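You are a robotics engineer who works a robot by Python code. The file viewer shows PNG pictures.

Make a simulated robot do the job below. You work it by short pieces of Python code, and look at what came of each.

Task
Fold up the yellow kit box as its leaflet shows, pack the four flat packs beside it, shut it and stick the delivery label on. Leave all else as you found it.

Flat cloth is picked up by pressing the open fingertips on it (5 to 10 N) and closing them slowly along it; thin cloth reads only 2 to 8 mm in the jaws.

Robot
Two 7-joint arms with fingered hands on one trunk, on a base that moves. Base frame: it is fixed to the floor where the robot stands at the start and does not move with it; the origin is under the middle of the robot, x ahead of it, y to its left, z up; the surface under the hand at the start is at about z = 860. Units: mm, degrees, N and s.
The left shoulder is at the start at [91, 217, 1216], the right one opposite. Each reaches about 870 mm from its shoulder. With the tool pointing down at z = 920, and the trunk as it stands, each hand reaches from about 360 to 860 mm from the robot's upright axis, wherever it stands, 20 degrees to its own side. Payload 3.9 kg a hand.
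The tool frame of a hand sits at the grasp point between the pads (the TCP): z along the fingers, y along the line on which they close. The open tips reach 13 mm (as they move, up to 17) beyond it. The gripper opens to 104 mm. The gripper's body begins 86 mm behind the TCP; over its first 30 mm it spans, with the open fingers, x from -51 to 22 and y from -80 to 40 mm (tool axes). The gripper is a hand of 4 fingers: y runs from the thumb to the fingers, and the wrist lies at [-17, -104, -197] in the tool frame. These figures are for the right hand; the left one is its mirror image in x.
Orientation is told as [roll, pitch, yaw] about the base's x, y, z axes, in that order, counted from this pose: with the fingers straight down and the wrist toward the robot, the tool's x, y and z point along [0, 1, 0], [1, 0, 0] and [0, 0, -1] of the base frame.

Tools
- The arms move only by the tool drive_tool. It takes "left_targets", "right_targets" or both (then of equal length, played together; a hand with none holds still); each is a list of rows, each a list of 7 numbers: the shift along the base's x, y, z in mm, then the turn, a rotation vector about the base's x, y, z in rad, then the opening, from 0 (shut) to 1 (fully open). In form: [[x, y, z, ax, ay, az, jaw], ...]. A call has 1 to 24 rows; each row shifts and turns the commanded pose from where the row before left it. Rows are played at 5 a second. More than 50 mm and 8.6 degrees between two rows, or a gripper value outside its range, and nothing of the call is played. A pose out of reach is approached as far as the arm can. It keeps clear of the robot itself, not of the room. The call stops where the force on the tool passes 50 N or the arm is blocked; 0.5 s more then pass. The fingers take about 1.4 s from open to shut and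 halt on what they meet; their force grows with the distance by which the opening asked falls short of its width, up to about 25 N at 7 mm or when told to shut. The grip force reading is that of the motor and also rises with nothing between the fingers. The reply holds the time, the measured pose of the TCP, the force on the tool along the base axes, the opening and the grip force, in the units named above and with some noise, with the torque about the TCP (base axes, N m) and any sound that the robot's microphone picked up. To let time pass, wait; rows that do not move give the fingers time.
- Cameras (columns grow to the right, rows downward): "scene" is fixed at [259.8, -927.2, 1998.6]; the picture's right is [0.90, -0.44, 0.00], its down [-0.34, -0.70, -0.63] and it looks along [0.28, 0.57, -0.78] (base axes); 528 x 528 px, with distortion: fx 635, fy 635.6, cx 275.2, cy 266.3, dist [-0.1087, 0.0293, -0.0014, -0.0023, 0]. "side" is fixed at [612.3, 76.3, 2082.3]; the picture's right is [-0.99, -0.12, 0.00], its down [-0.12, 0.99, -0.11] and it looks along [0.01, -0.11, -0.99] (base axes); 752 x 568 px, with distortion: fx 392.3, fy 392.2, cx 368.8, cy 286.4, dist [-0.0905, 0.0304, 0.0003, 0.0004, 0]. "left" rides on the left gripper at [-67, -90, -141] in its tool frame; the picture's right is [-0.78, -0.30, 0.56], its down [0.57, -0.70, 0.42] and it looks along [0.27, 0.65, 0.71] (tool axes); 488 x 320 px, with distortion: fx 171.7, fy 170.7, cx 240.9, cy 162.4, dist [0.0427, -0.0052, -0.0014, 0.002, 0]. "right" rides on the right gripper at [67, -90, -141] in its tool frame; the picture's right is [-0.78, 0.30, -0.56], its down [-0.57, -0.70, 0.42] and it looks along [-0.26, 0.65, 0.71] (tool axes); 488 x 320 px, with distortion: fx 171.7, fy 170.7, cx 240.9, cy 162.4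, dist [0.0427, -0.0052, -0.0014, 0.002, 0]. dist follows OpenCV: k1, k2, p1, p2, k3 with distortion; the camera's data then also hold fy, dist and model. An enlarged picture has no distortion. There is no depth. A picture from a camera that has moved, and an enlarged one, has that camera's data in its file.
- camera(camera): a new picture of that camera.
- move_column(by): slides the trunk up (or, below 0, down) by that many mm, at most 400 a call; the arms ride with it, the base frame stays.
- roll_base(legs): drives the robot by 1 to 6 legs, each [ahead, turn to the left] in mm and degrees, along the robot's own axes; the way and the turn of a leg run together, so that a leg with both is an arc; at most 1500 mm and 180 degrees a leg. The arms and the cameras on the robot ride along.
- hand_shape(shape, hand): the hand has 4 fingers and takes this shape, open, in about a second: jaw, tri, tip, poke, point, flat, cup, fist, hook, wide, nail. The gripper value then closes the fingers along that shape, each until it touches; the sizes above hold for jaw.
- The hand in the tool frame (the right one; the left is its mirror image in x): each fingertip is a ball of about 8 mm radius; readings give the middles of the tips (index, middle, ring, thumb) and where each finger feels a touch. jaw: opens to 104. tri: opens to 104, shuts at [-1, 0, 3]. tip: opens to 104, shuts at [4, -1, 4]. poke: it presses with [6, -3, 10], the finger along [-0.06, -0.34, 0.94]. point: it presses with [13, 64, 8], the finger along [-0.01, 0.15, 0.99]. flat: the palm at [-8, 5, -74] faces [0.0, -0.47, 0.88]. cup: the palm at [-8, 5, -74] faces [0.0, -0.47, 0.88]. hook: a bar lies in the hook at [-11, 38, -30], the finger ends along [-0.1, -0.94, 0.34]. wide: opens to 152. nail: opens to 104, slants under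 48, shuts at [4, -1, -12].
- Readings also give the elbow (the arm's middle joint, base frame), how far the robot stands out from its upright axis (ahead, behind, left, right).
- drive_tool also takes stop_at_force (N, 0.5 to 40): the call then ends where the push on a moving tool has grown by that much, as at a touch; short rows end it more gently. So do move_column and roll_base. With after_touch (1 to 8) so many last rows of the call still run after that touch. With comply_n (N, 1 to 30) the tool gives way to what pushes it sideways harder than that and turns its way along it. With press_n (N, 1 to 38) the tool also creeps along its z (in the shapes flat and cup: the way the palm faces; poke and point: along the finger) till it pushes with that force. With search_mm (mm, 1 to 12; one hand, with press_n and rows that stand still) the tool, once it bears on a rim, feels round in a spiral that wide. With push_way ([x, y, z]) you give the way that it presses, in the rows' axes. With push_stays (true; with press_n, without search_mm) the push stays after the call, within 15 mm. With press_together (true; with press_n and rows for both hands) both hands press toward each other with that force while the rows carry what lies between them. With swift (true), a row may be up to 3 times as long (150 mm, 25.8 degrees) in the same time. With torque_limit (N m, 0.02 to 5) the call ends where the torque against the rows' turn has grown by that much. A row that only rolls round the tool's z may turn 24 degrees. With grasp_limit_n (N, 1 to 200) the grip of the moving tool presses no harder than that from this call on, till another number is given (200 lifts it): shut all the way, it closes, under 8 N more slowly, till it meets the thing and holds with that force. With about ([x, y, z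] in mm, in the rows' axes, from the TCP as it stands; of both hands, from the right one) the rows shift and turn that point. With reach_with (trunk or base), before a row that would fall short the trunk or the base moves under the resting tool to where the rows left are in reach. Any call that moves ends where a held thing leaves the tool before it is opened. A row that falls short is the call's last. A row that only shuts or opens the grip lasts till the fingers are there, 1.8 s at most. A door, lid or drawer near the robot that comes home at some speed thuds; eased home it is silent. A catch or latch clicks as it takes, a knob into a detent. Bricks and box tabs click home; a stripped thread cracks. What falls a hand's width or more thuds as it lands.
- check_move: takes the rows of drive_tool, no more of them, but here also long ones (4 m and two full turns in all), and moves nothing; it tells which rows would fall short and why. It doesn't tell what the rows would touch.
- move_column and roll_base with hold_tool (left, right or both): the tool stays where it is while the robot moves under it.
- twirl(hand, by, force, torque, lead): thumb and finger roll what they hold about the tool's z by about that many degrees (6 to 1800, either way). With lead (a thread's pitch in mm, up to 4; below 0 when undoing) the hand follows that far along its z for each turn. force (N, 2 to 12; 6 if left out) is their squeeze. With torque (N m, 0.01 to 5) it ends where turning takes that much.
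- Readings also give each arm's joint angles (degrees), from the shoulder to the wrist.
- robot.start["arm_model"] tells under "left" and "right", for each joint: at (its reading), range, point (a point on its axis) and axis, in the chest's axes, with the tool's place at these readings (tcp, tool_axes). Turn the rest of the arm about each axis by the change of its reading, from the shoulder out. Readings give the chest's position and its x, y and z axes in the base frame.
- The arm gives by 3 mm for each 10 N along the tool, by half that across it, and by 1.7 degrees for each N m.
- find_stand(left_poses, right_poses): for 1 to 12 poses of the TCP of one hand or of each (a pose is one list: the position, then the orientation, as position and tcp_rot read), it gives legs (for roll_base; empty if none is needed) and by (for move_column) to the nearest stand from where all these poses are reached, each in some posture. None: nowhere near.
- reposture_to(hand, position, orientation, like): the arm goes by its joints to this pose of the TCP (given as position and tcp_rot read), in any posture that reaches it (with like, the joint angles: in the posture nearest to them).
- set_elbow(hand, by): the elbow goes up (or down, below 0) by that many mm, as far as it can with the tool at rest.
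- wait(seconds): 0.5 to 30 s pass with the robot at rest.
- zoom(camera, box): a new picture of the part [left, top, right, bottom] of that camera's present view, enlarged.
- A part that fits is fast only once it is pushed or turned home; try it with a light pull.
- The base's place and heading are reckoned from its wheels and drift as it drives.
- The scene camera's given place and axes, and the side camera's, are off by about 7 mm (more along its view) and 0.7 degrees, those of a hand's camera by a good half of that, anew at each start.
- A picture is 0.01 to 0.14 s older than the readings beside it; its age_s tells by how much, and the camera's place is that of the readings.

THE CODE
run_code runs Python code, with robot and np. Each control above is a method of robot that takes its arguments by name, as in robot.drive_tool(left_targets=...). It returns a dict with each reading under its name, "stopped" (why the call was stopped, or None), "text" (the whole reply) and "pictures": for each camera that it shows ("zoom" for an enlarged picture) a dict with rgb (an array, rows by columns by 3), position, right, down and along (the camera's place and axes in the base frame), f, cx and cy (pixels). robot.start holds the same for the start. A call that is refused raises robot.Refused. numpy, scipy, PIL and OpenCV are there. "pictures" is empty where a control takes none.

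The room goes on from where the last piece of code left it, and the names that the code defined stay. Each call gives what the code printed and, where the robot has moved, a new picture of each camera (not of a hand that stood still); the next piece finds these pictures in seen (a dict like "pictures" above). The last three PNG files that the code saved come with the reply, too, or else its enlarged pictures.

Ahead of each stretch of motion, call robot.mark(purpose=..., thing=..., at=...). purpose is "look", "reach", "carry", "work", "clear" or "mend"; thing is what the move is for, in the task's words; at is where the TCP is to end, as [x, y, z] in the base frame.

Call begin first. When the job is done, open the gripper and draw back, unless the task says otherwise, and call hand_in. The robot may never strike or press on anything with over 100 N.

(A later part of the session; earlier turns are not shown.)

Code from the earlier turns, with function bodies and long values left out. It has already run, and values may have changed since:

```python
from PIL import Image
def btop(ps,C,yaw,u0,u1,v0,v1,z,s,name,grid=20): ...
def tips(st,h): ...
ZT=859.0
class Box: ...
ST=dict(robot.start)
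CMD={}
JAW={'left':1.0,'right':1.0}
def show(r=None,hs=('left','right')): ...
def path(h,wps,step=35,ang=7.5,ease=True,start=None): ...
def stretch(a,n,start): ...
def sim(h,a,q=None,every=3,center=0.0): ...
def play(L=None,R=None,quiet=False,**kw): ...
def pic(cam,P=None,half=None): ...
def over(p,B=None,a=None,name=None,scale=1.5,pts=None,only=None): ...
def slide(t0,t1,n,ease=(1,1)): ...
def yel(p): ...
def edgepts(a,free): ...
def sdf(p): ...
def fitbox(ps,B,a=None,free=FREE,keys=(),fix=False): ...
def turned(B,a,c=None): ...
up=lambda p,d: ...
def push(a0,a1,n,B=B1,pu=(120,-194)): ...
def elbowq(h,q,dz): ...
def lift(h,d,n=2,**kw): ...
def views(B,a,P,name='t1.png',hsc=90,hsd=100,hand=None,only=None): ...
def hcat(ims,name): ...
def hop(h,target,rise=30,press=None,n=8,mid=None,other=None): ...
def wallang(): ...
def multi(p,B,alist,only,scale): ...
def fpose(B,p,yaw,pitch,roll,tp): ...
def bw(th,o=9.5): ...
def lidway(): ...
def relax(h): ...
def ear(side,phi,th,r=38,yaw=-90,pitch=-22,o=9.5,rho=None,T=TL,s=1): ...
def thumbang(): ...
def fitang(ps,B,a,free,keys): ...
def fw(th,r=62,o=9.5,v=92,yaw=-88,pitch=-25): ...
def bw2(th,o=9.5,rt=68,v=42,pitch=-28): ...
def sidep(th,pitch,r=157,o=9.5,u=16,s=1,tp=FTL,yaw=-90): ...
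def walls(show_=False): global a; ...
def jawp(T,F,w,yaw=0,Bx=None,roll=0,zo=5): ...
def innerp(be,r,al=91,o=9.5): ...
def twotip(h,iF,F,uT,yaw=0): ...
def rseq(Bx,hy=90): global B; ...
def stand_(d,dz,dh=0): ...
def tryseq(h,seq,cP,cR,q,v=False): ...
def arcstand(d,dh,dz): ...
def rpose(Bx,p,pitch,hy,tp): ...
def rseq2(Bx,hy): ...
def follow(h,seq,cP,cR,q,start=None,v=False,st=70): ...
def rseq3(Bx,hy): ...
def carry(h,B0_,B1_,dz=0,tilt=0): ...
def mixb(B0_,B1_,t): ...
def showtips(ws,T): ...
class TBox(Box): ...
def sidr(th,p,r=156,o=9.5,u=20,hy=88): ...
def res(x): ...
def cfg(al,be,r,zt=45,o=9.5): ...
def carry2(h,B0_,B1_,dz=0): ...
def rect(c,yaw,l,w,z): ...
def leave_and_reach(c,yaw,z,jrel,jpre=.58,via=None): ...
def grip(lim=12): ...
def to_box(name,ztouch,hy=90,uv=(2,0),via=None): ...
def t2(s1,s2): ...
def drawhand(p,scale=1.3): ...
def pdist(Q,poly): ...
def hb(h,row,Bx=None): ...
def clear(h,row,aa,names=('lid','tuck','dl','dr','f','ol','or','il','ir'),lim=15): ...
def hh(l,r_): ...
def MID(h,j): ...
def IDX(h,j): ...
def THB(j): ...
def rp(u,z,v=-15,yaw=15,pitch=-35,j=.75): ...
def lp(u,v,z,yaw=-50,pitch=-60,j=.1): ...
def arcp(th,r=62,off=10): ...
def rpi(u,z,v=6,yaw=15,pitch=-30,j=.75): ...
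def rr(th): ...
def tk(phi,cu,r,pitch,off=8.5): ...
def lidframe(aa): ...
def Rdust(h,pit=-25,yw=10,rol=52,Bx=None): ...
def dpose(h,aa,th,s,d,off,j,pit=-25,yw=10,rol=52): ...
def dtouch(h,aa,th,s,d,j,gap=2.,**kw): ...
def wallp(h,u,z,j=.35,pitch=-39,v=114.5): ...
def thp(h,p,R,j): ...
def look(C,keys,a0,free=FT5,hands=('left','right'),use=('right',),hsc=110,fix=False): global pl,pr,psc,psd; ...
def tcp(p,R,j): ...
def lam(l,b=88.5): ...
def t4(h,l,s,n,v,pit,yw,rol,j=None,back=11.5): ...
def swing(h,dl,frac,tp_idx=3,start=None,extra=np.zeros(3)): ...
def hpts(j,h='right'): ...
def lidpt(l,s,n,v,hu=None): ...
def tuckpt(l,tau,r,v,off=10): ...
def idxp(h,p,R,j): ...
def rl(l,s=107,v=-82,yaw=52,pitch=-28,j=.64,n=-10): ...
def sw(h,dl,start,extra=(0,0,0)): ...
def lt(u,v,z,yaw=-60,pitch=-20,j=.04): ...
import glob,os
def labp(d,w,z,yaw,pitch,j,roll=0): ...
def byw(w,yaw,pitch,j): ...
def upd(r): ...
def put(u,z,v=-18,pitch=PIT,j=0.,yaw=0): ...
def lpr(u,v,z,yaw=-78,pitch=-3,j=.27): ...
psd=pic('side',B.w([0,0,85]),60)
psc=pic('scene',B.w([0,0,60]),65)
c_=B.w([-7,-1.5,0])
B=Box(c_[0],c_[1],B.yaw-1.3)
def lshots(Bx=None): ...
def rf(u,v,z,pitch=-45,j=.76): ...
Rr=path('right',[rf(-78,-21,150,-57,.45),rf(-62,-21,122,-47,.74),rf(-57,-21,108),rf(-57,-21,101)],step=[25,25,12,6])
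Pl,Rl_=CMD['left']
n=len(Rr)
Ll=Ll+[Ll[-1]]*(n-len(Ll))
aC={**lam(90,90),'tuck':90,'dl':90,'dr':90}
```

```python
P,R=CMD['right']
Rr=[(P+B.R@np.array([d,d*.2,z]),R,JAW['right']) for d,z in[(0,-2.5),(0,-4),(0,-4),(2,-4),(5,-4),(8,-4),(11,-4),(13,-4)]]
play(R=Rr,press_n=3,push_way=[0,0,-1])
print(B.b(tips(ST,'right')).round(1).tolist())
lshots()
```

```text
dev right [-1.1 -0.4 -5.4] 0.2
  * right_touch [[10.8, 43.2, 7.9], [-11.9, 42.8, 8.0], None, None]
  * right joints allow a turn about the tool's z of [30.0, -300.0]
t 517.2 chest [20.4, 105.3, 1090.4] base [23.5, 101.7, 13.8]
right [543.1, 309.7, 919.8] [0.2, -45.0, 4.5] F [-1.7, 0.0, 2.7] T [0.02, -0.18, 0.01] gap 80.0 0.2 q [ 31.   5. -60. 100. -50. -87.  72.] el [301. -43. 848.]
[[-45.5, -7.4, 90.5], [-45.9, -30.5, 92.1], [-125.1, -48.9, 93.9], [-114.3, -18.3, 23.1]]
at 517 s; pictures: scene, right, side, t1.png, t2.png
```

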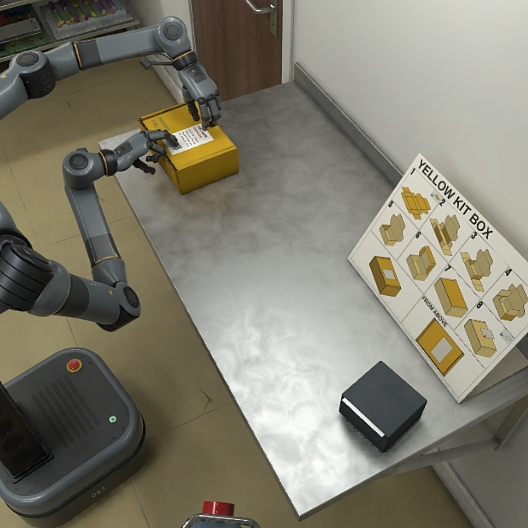

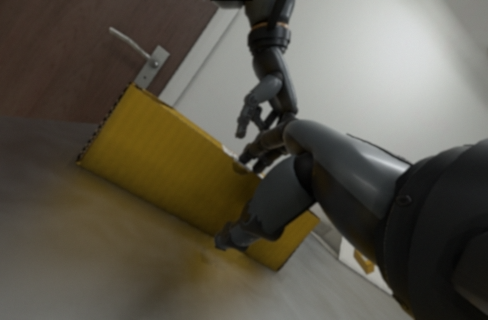

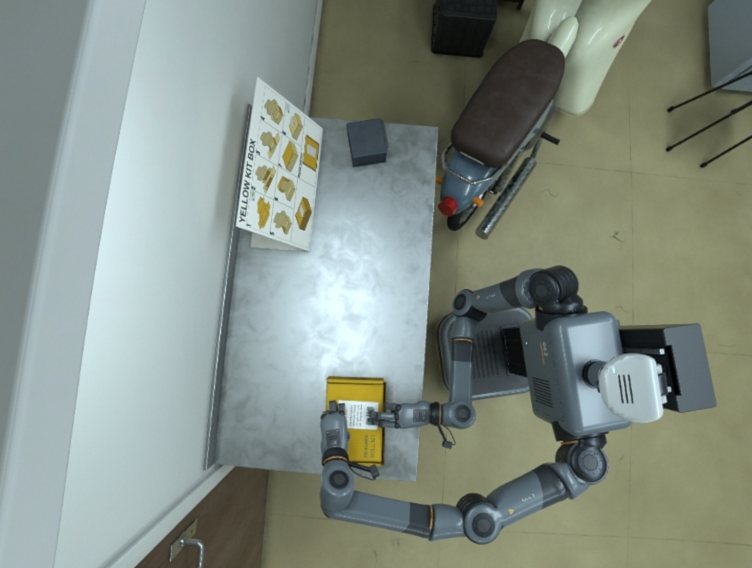

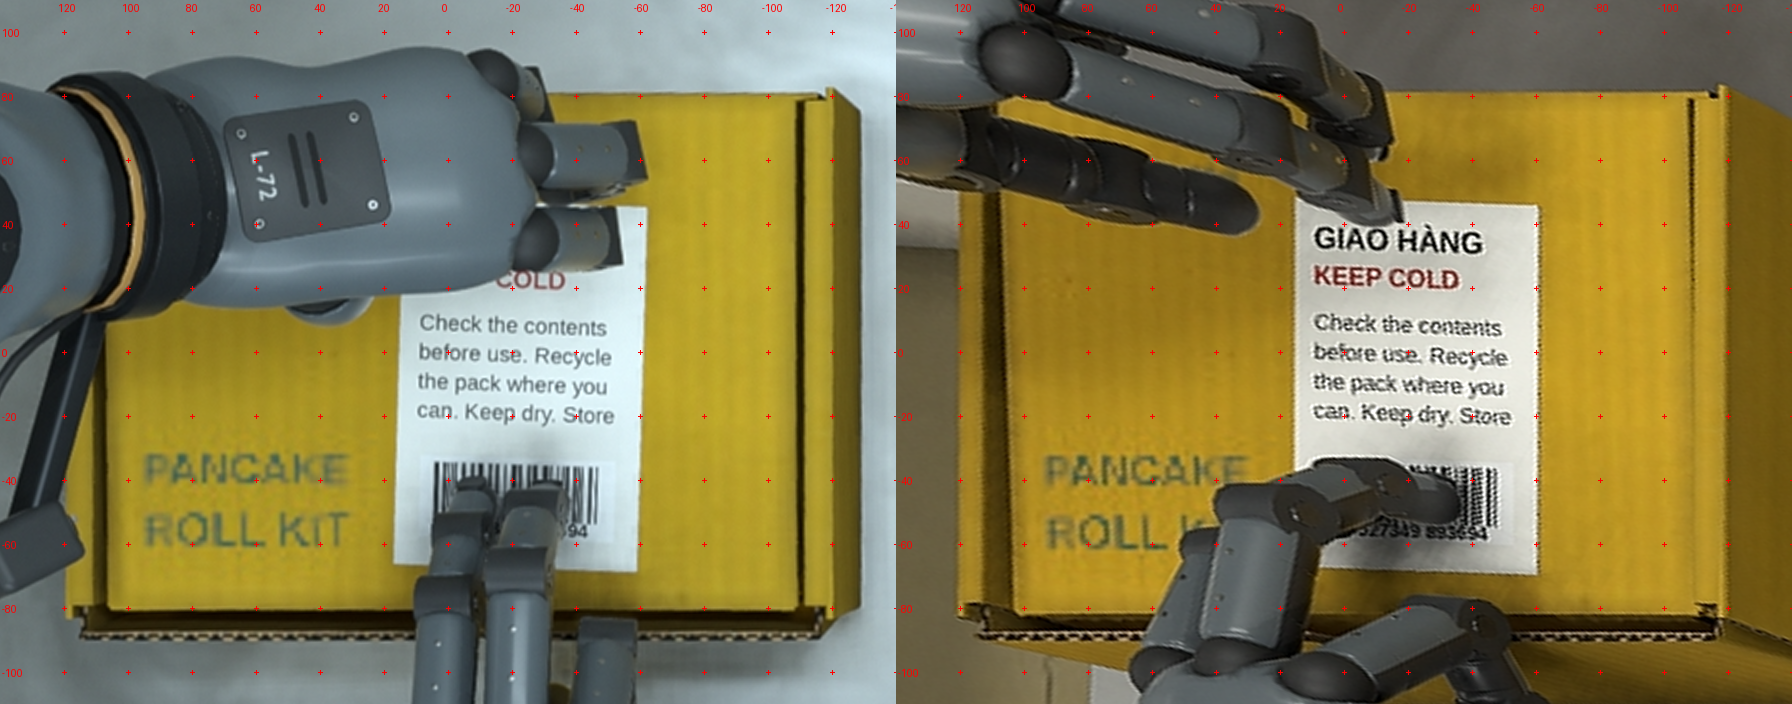

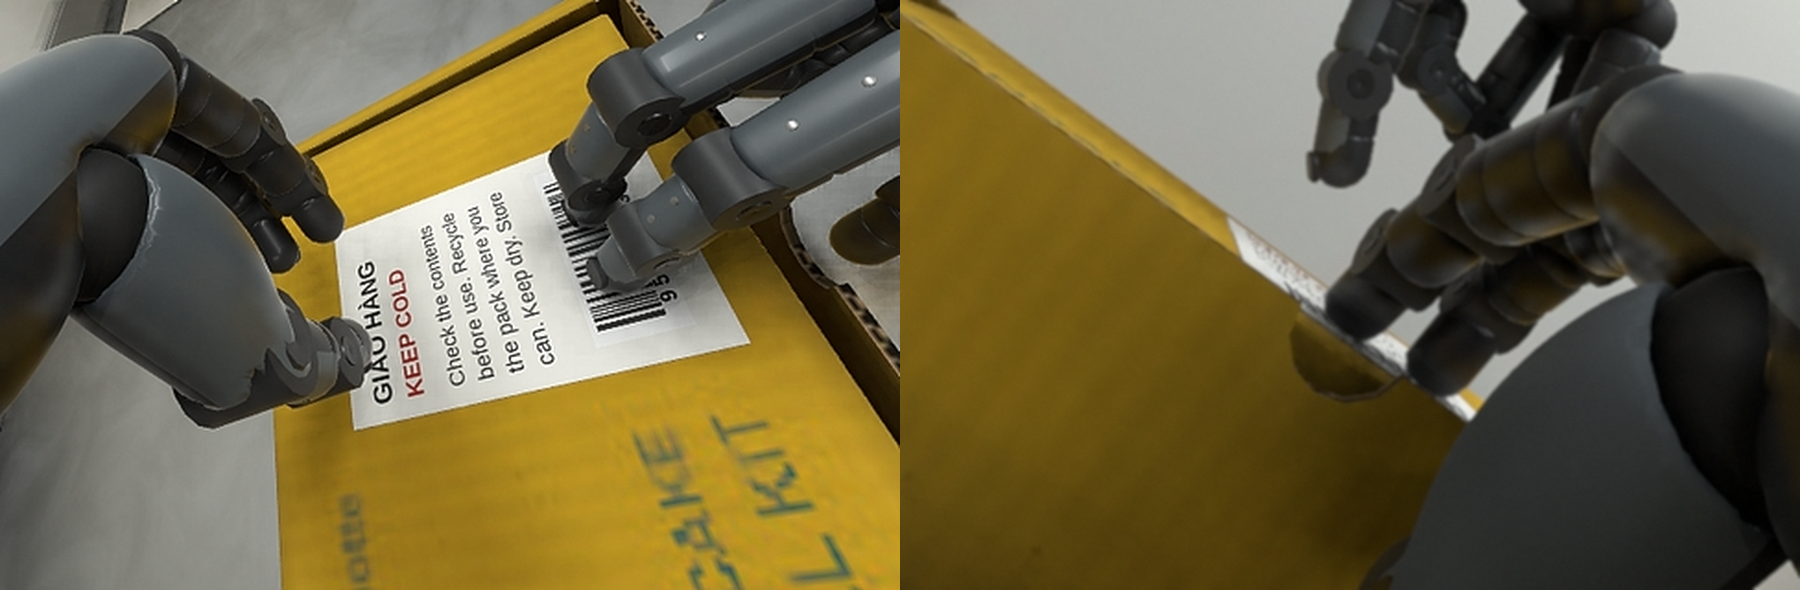

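```python
P,R=CMD['right']
Ll=path('left',[lpr(30,-24,108,pitch=-1.5,j=.3),lpr(29,-24,102,pitch=-1,j=.3)],step=[9,4],ease=False)
Rr=[(P-[0,0,d],R,JAW['right']) for d in np.linspace(0,5,len(Ll)+1)[1:]]
print(hh(lpr(-8,-24,96,pitch=-1,j=.3),Rr[-1]))
robot.mark(purpose='work',thing='delivery label',at=lpr(-8,-24,96)[0].round().tolist())
play(Ll,Rr)
Pl,Rl_=CMD['left']
Ll=[(Pl+B.R@np.array([d,0,z]),Rl_,JAW['left']) for d,z in[(0,-2.5),(0,-4),(0,-4),(-4,-4),(-11,-4),(-19,-4),(-27,-4),(-34,-4),(-37,-4),(-37,-4),(-37,-4)]]
play(L=Ll,press_n=9,push_way=[0,0,-1]);show(hs=('right',))
print(B.b(tips(ST,'left')).round(1).tolist(),B.b(tips(ST,'right')).round(1).tolist())
lshots()
```

```text
T-F 17
  * right_touch [[10.9, 44.7, 9.1], [-12.4, 45.7, 9.0], None, None]
  * left joints allow a turn about the tool's z of [20.0, -40.0]
  * right joints allow a turn about the tool's z of [30.0, -300.0]
t 518.4 chest [20.0, 105.1, 1090.4] base [23.5, 101.7, 13.8]
left [654.4, 315.4, 963.3] [0.0, -1.5, -73.0] F [-0.5, -0.5, -1.1] T [-0.03, -0.02, 0.01] gap 30.8 0.1 q [ 86.  41. -77.  46. -49.  74. 110.] el [ 302.  490. 1119.]
right [542.3, 309.0, 915.7] [0.3, -45.7, 4.5] F [-3.2, -0.1, 8.5] T [0.04, -0.36, 0.01] gap 81.9 0.1 q [ 31.   5. -60. 100. -51. -86.  73.] el [301. -43. 848.]
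  dev left [ 1.1 -0.  -2.8] 0.2
  * left_mean force [2.36, 0.28, 8.62]
  * left_touch [None, None, None, [-4.8, -28.2, 12.8]]
  * right_mean force [-0.16, 0.7, 8.9]
  * right_touch [[10.8, 43.1, 8.0], [-12.0, 46.1, 10.3], None, None]
  * left joints allow a turn about the tool's z of [40.0, -40.0]
t 521.1 chest [18.8, 104.7, 1090.1] base [23.5, 101.7, 13.8]
left [617.9, 310.6, 957.7] [0.1, -1.2, -73.1] F [2.3, -0.2, 9.4] T [0.25, 0.12, -0.05] gap 30.5 0.0 q [ 83.  49. -76.  61. -51.  70. 115.] el [ 278.  525. 1122.]
t 521.1 chest [18.8, 104.7, 1090.1] base [23.5, 101.7, 13.8]
right [542.3, 308.4, 918.1] [0.3, -45.7, 4.6] F [1.0, 0.3, 9.4] T [-0.01, -0.36, 0.02] gap 81.4 0.1 q [ 31.   5. -60. 100. -51. -86.  73.] el [299. -41. 850.]
[[-10.9, -48.0, 95.6], [8.7, -45.1, 95.1], [21.0, -10.3, 152.8], [-13.5, 0.0, 95.7]] [[-46.3, -9.1, 90.1], [-45.2, -30.9, 90.1], [-126.3, -50.3, 91.6], [-114.7, -19.6, 21.0]]
at 521 s; pictures: scene, left, side, t1.png, t2.png
```

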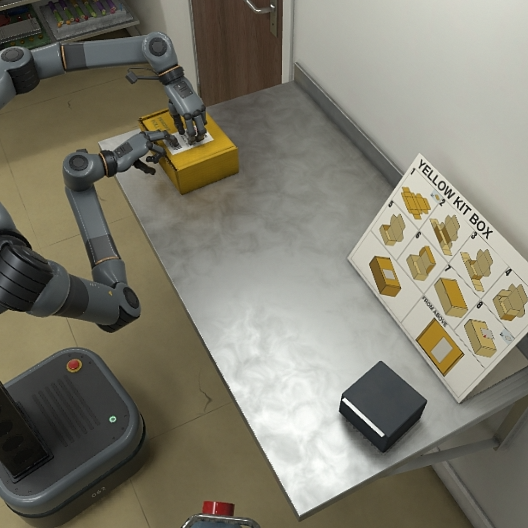

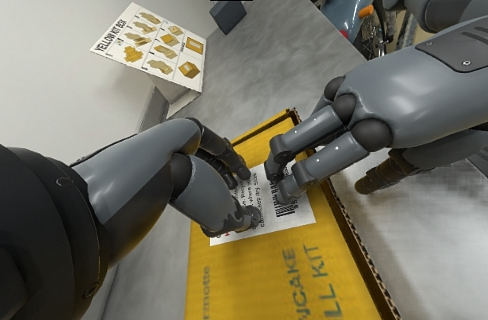

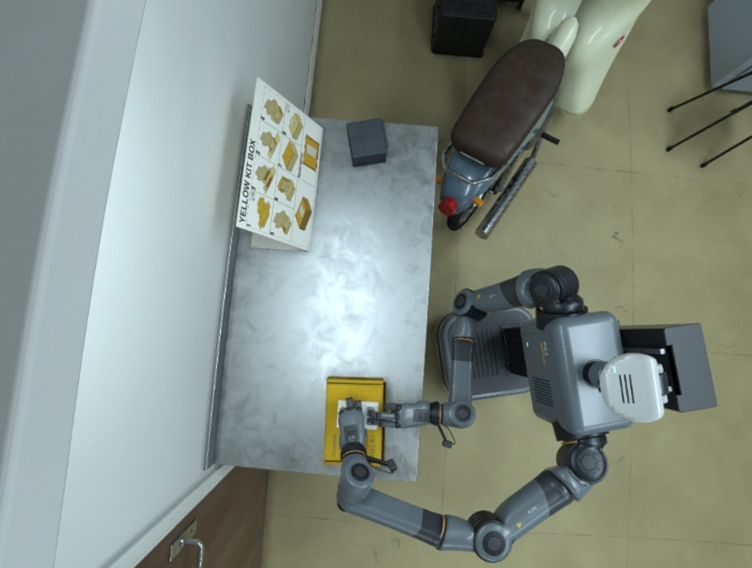

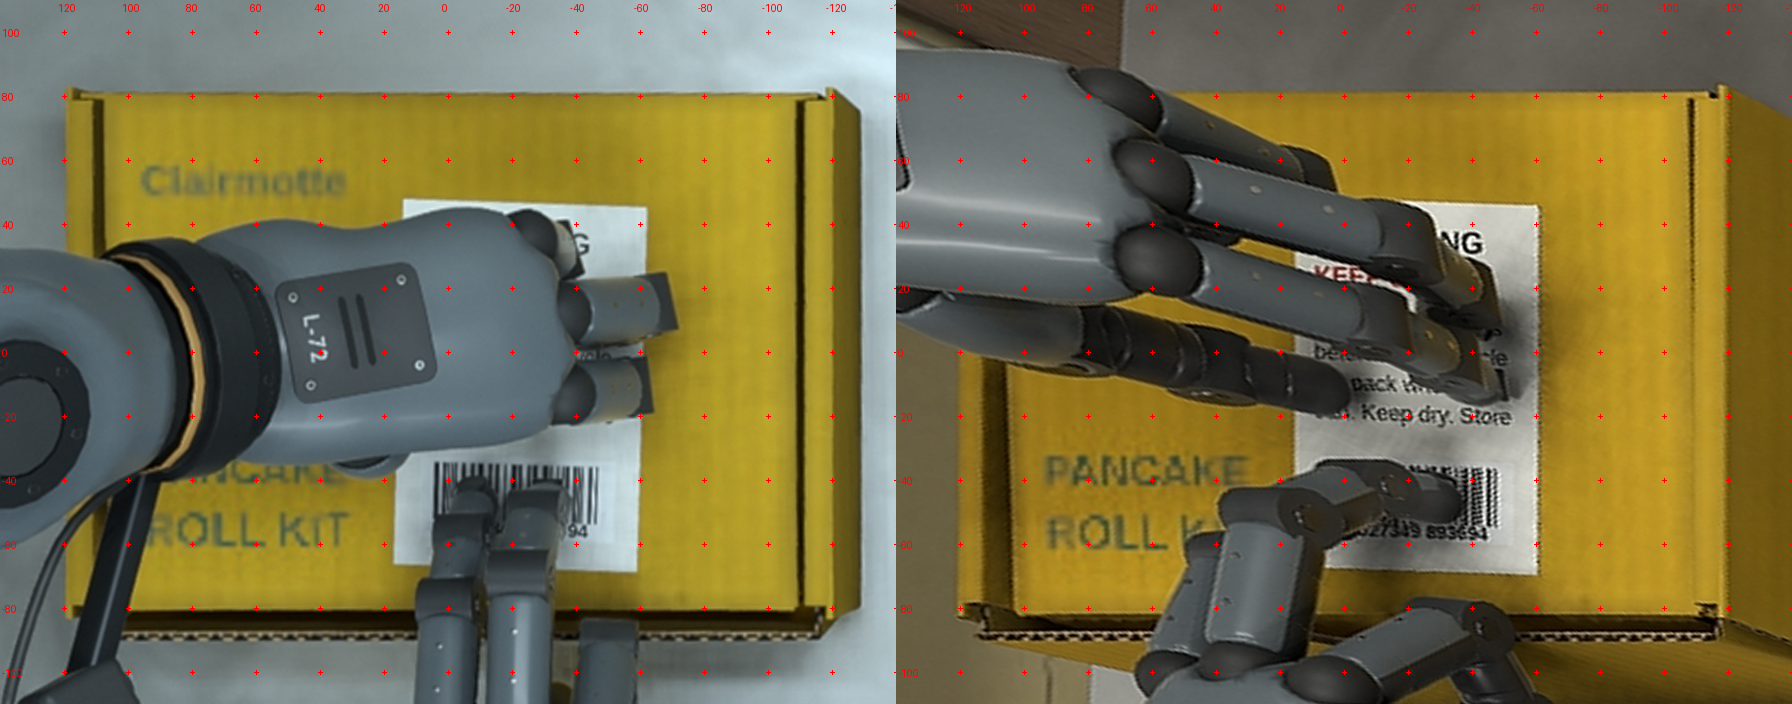

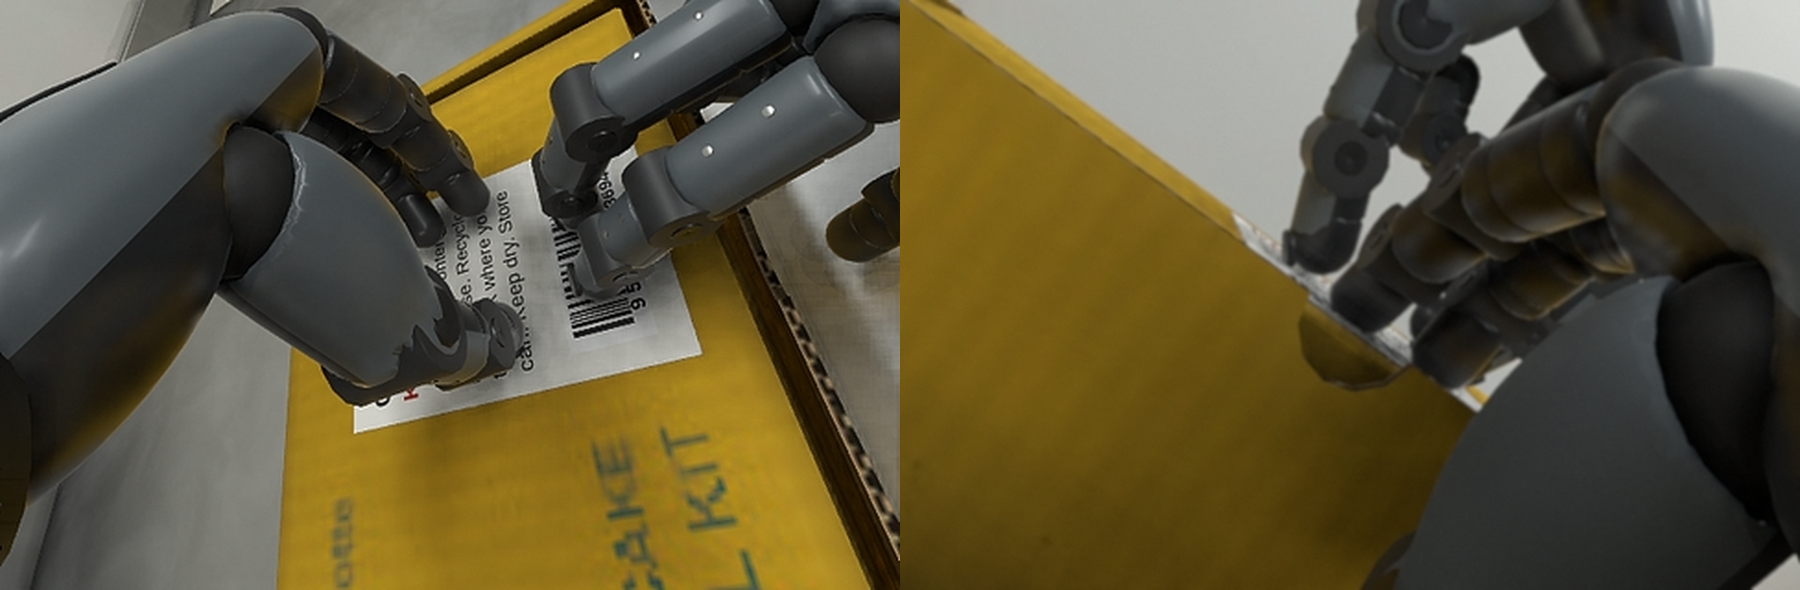

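```python
Pl,Rl_=CMD['left'];P,R=CMD['right']
Ll=path('left',[(Pl+[0,0,22],Rl_,.3),lpr(-15,40,165,-74,-8,.65),lpr(-45,160,215,-68,-18,1)],step=[14,35,40])
Rr=path('right',[(P+B.R@np.array([-3,0,20]),R,.78),(*B.pose((-68,-50,170),10,-40,0,(0,55,4)),.9),(*B.pose((-60,-170,250),35,-30,0,(0,60,4)),1)],step=[14,35,40])
n=max(len(Ll),len(Rr));Rr=stretch(Rr,n,(*CMD['right'],JAW['right']));Ll=stretch(Ll,n,(*CMD['left'],JAW['left']))
print([hh(l_,r_) for l_,r_ in zip(Ll,Rr)],[clear('right',r_,aC,names=('lid','f','or'),lim=10) for r_ in Rr]);q=sim('right',Rr,every=4);q=sim('left',Ll,every=4)
robot.mark(purpose='clear',thing='yellow kit box',at=Rr[-1][0].round().tolist())
play(Ll,Rr)
lshots()
hcat([Image.fromarray(pic('scene',B.w([0,0,45]),52)['rgb']).resize((850,850),Image.LANCZOS),Image.fromarray(pic('right',B.w([0,0,45]),100)['rgb']).resize((900,590),Image.LANCZOS)],'t3.png')
```

```text
['T-F 17', 'T-F 19', 'F-F 27', 'F-F 40', 'F-F 59', 'F-F 98', 'F-F 150', 'F-F 212', 'F-F 249'] [['lid:F0 0', 'f:P39 6'], [], [], [], [], [], [], [], []]
  r 0 [543. 310. 920.] [ 31.   5. -59. 100. -50. -87.  72.] e 0 el [300. -39. 850.] wr [333. 275. 985.]
  r 4 [ 516.  250. 1014.] [ 30.  10. -48. 127. -30. -89.  46.] e 0 el [307. -65. 850.] wr [ 329.  168. 1103.]
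  r 8 [ 536.  126. 1082.] [  33.   -1.   -7.  142.   12. -105.    4.] e 0 el [314. -22. 863.] wr [ 402.   -7. 1200.]
  l 0 [618. 311. 961.] [ 84.  49. -76.  60. -51.  70. 115.] e 0 el [ 277.  524. 1126.] wr [ 602.  419. 1155.]
  l 4 [ 603.  379. 1030.] [ 82.  59. -70.  62. -44.  75. 113.] e 0 el [ 239.  560. 1139.] wr [ 571.  509. 1209.]
  l 8 [ 564.  492. 1077.] [ 75.  73. -63.  61. -35.  80. 107.] e 0 el [ 178.  599. 1139.] wr [ 507.  642. 1232.]
  dev left [ 0.9  0.7 -5. ] 0.3
  dev right [-0.6 -1.6 -3.2] 0.3
  * left joints allow a turn about the tool's z of [40.0, -50.0]
  * right joints allow a turn about the tool's z of [40.0, -230.0]
t 523.5 chest [21.2, 105.6, 1090.4] base [23.5, 101.7, 13.8]
left [565.0, 492.5, 1072.3] [0.0, -18.0, -63.5] F [0.7, 0.2, -0.2] T [0.0, 0.02, -0.02] gap 96.9 0.0 q [ 74.  73. -63.  62. -35.  80. 106.] el [ 176.  600. 1137.]
right [535.2, 124.6, 1079.3] [-0.2, -29.8, 39.8] F [0.3, 0.6, -0.3] T [0.02, 0.0, 0.01] gap 100.9 0.0 q [  31.   13.   -9.  144.   21. -100.   15.] el [333. -93. 869.]
at 531 s; pictures: scene, right, left, side, t1.png, t2.png, t3.png
```

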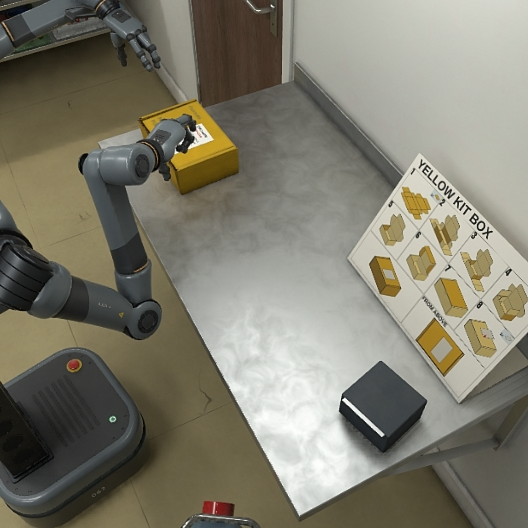

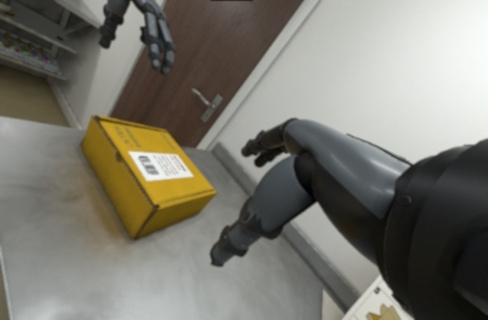

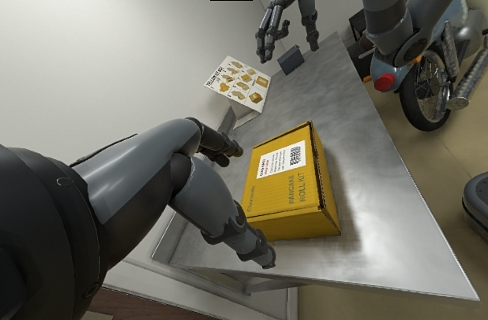

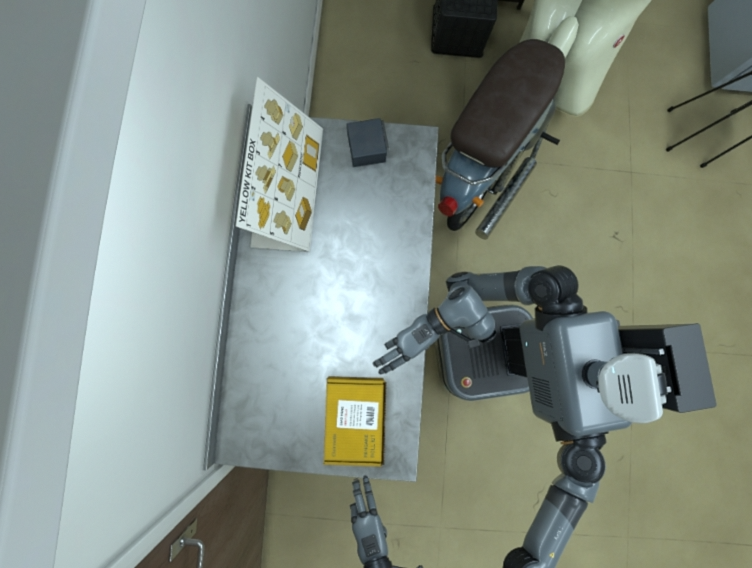

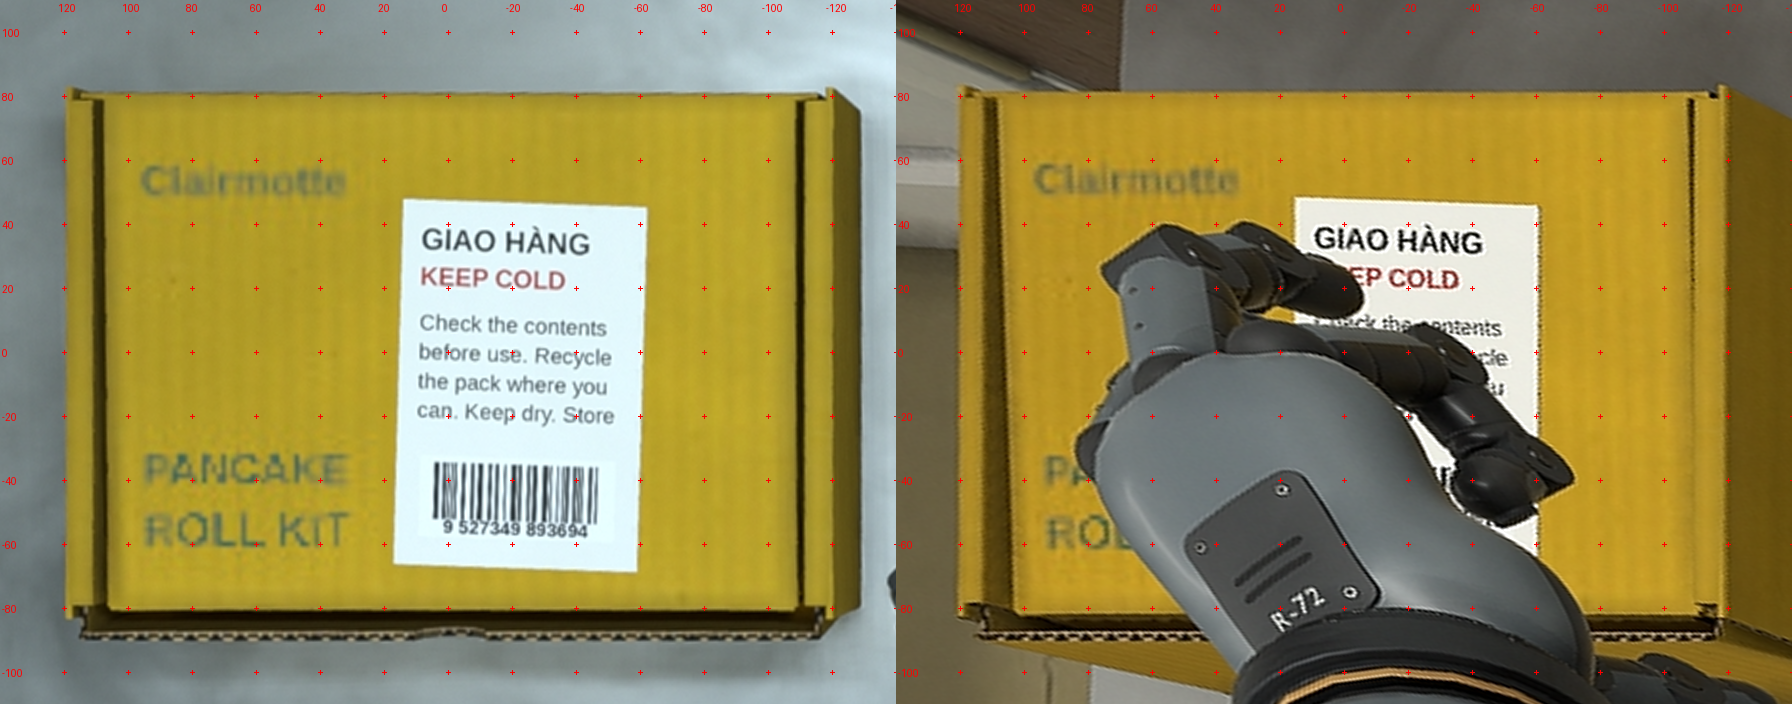

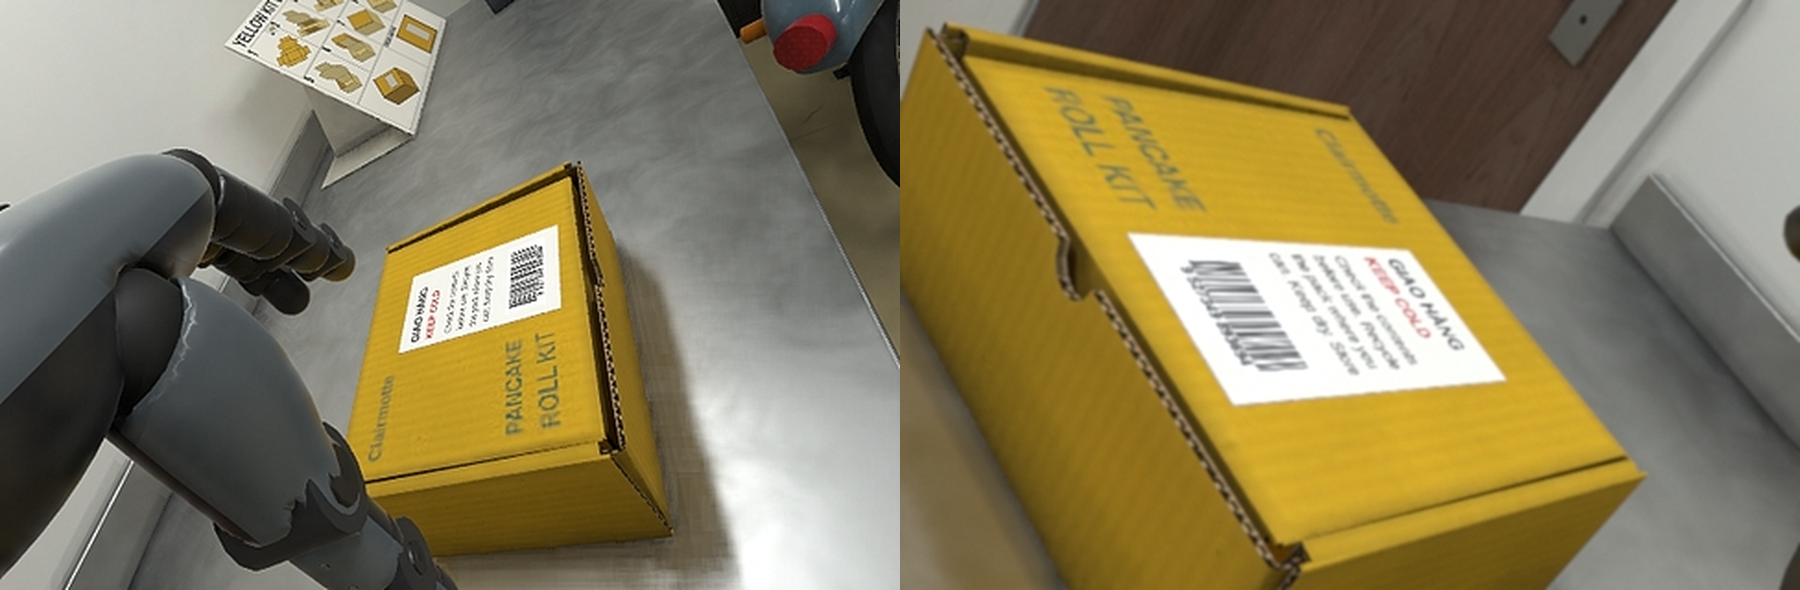

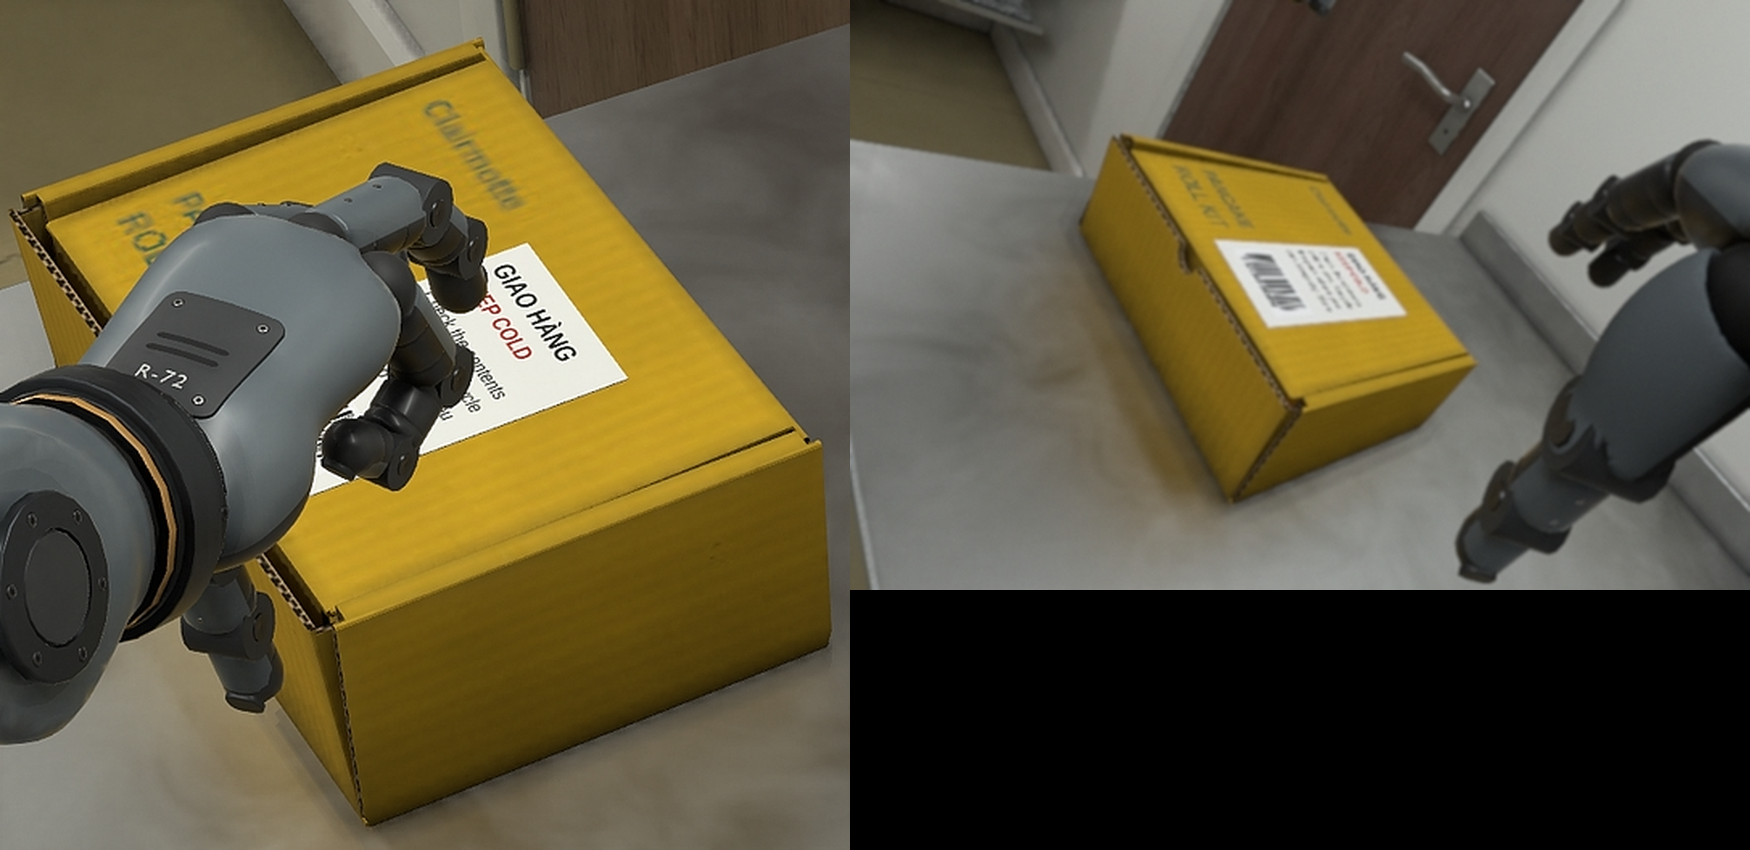

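```python
C=B.w([-60,0,80]);b0=pic('right',C,55)
r=upd(robot.wait(seconds=10));show(r)
b1=pic('right',C,55)
hcat([Image.fromarray(x['rgb']).resize((900,590),Image.LANCZOS) for x in(b0,b1)],'t1.png')
sp=robot.start['pictures']
hcat([Image.fromarray(sp['scene']['rgb']),Image.fromarray(pic('scene')['rgb'])],'t2.png')
hcat([Image.fromarray(sp['side']['rgb']),Image.fromarray(pic('side')['rgb'])],'t3.png')
```

```text
* left_mean force [0.02, -0.1, 0.03]
  * right_mean force [-0.01, 0.1, 0.0]
t 543.3 chest [21.1, 105.6, 1090.4] base [23.5, 101.7, 13.8]
left [564.9, 492.6, 1071.9] [-0.1, -17.9, -63.5] F [-0.1, -0.6, 0.5] T [0.0, 0.01, -0.02] gap 97.1 0.0 q [ 74.  73. -63.  62. -35.  80. 106.] el [ 176.  600. 1137.]
right [535.2, 125.0, 1079.1] [-0.2, -29.8, 39.7] F [0.9, 0.2, 0.9] T [-0.03, 0.01, -0.02] gap 101.1 0.1 q [  31.   13.   -9.  144.   21. -100.   15.] el [333. -93. 869.]
at 546 s; pictures: scene, side, t1.png, t2.png, t3.png
```

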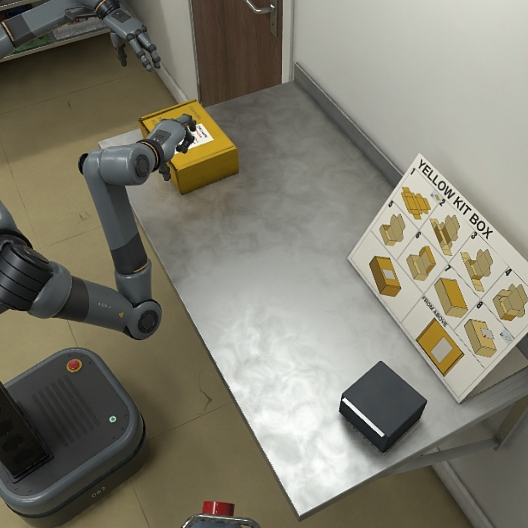

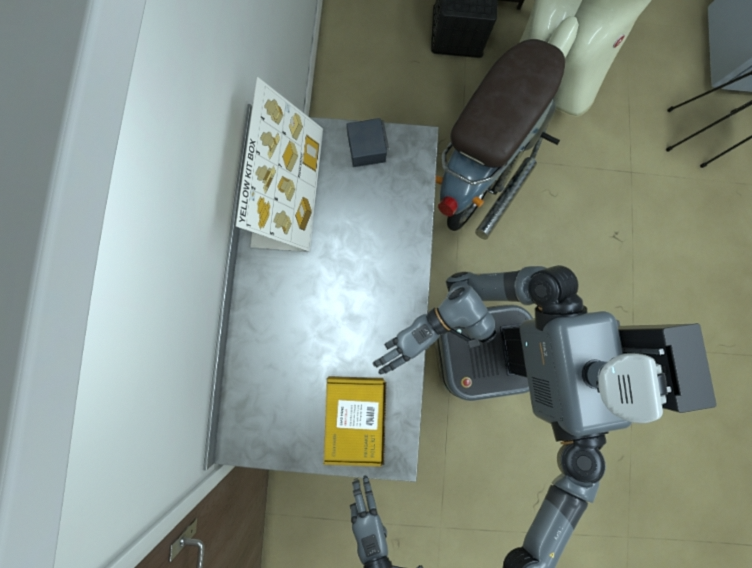

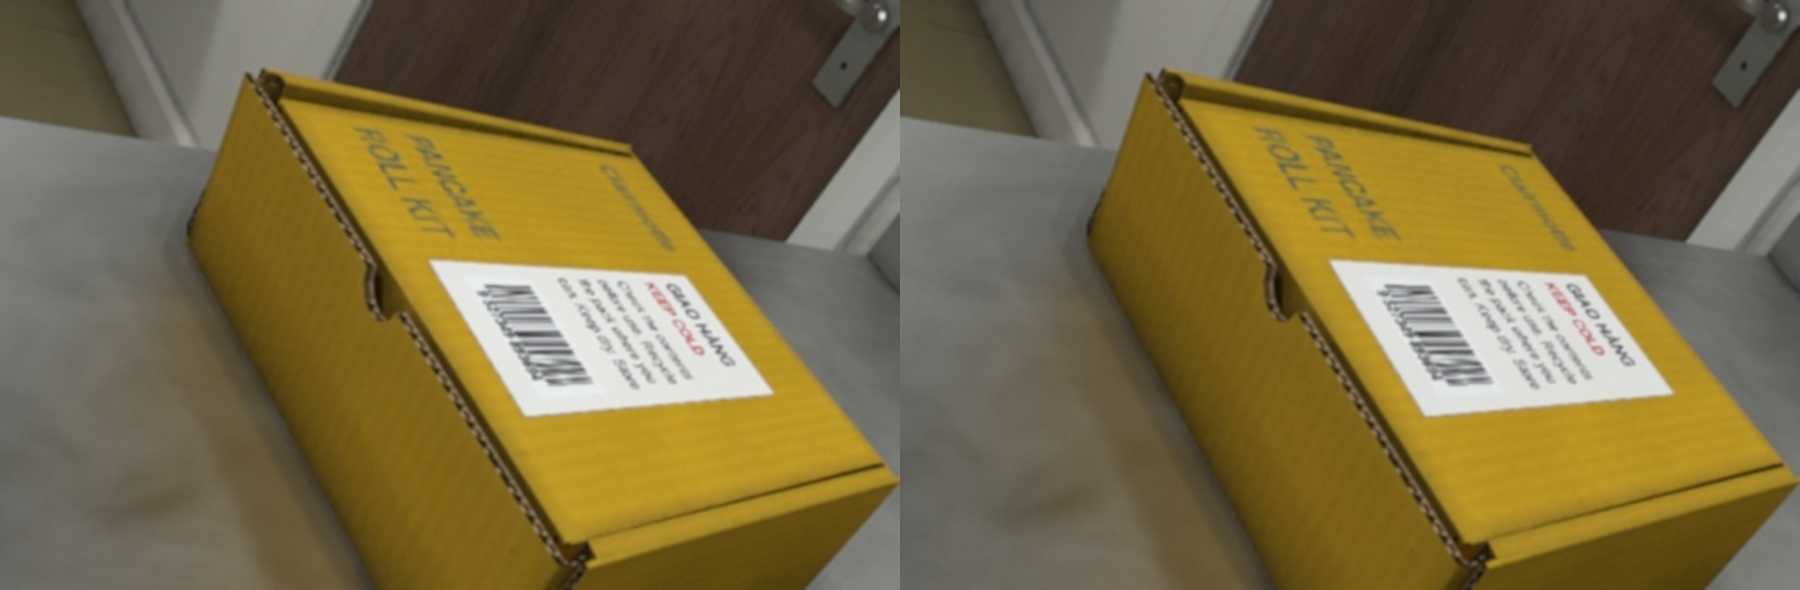

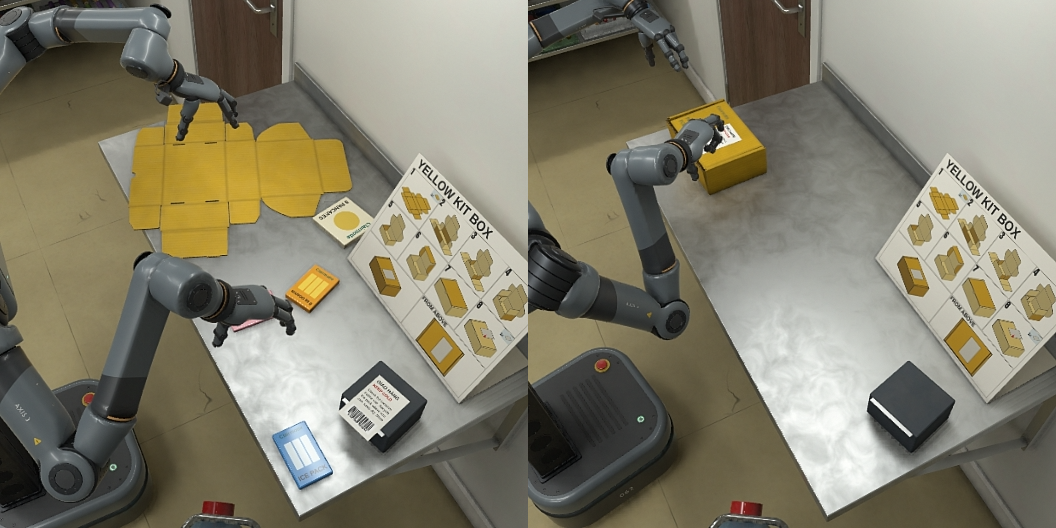

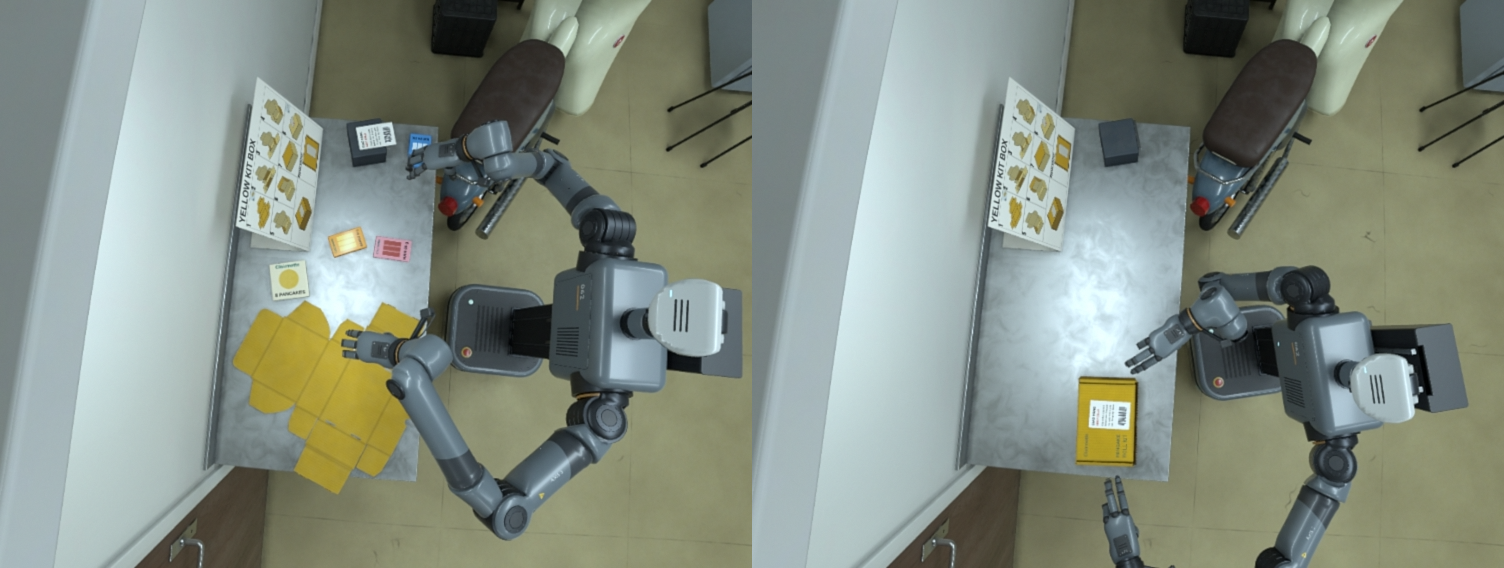

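Request:
hand_in()

```text
Handed in.
```

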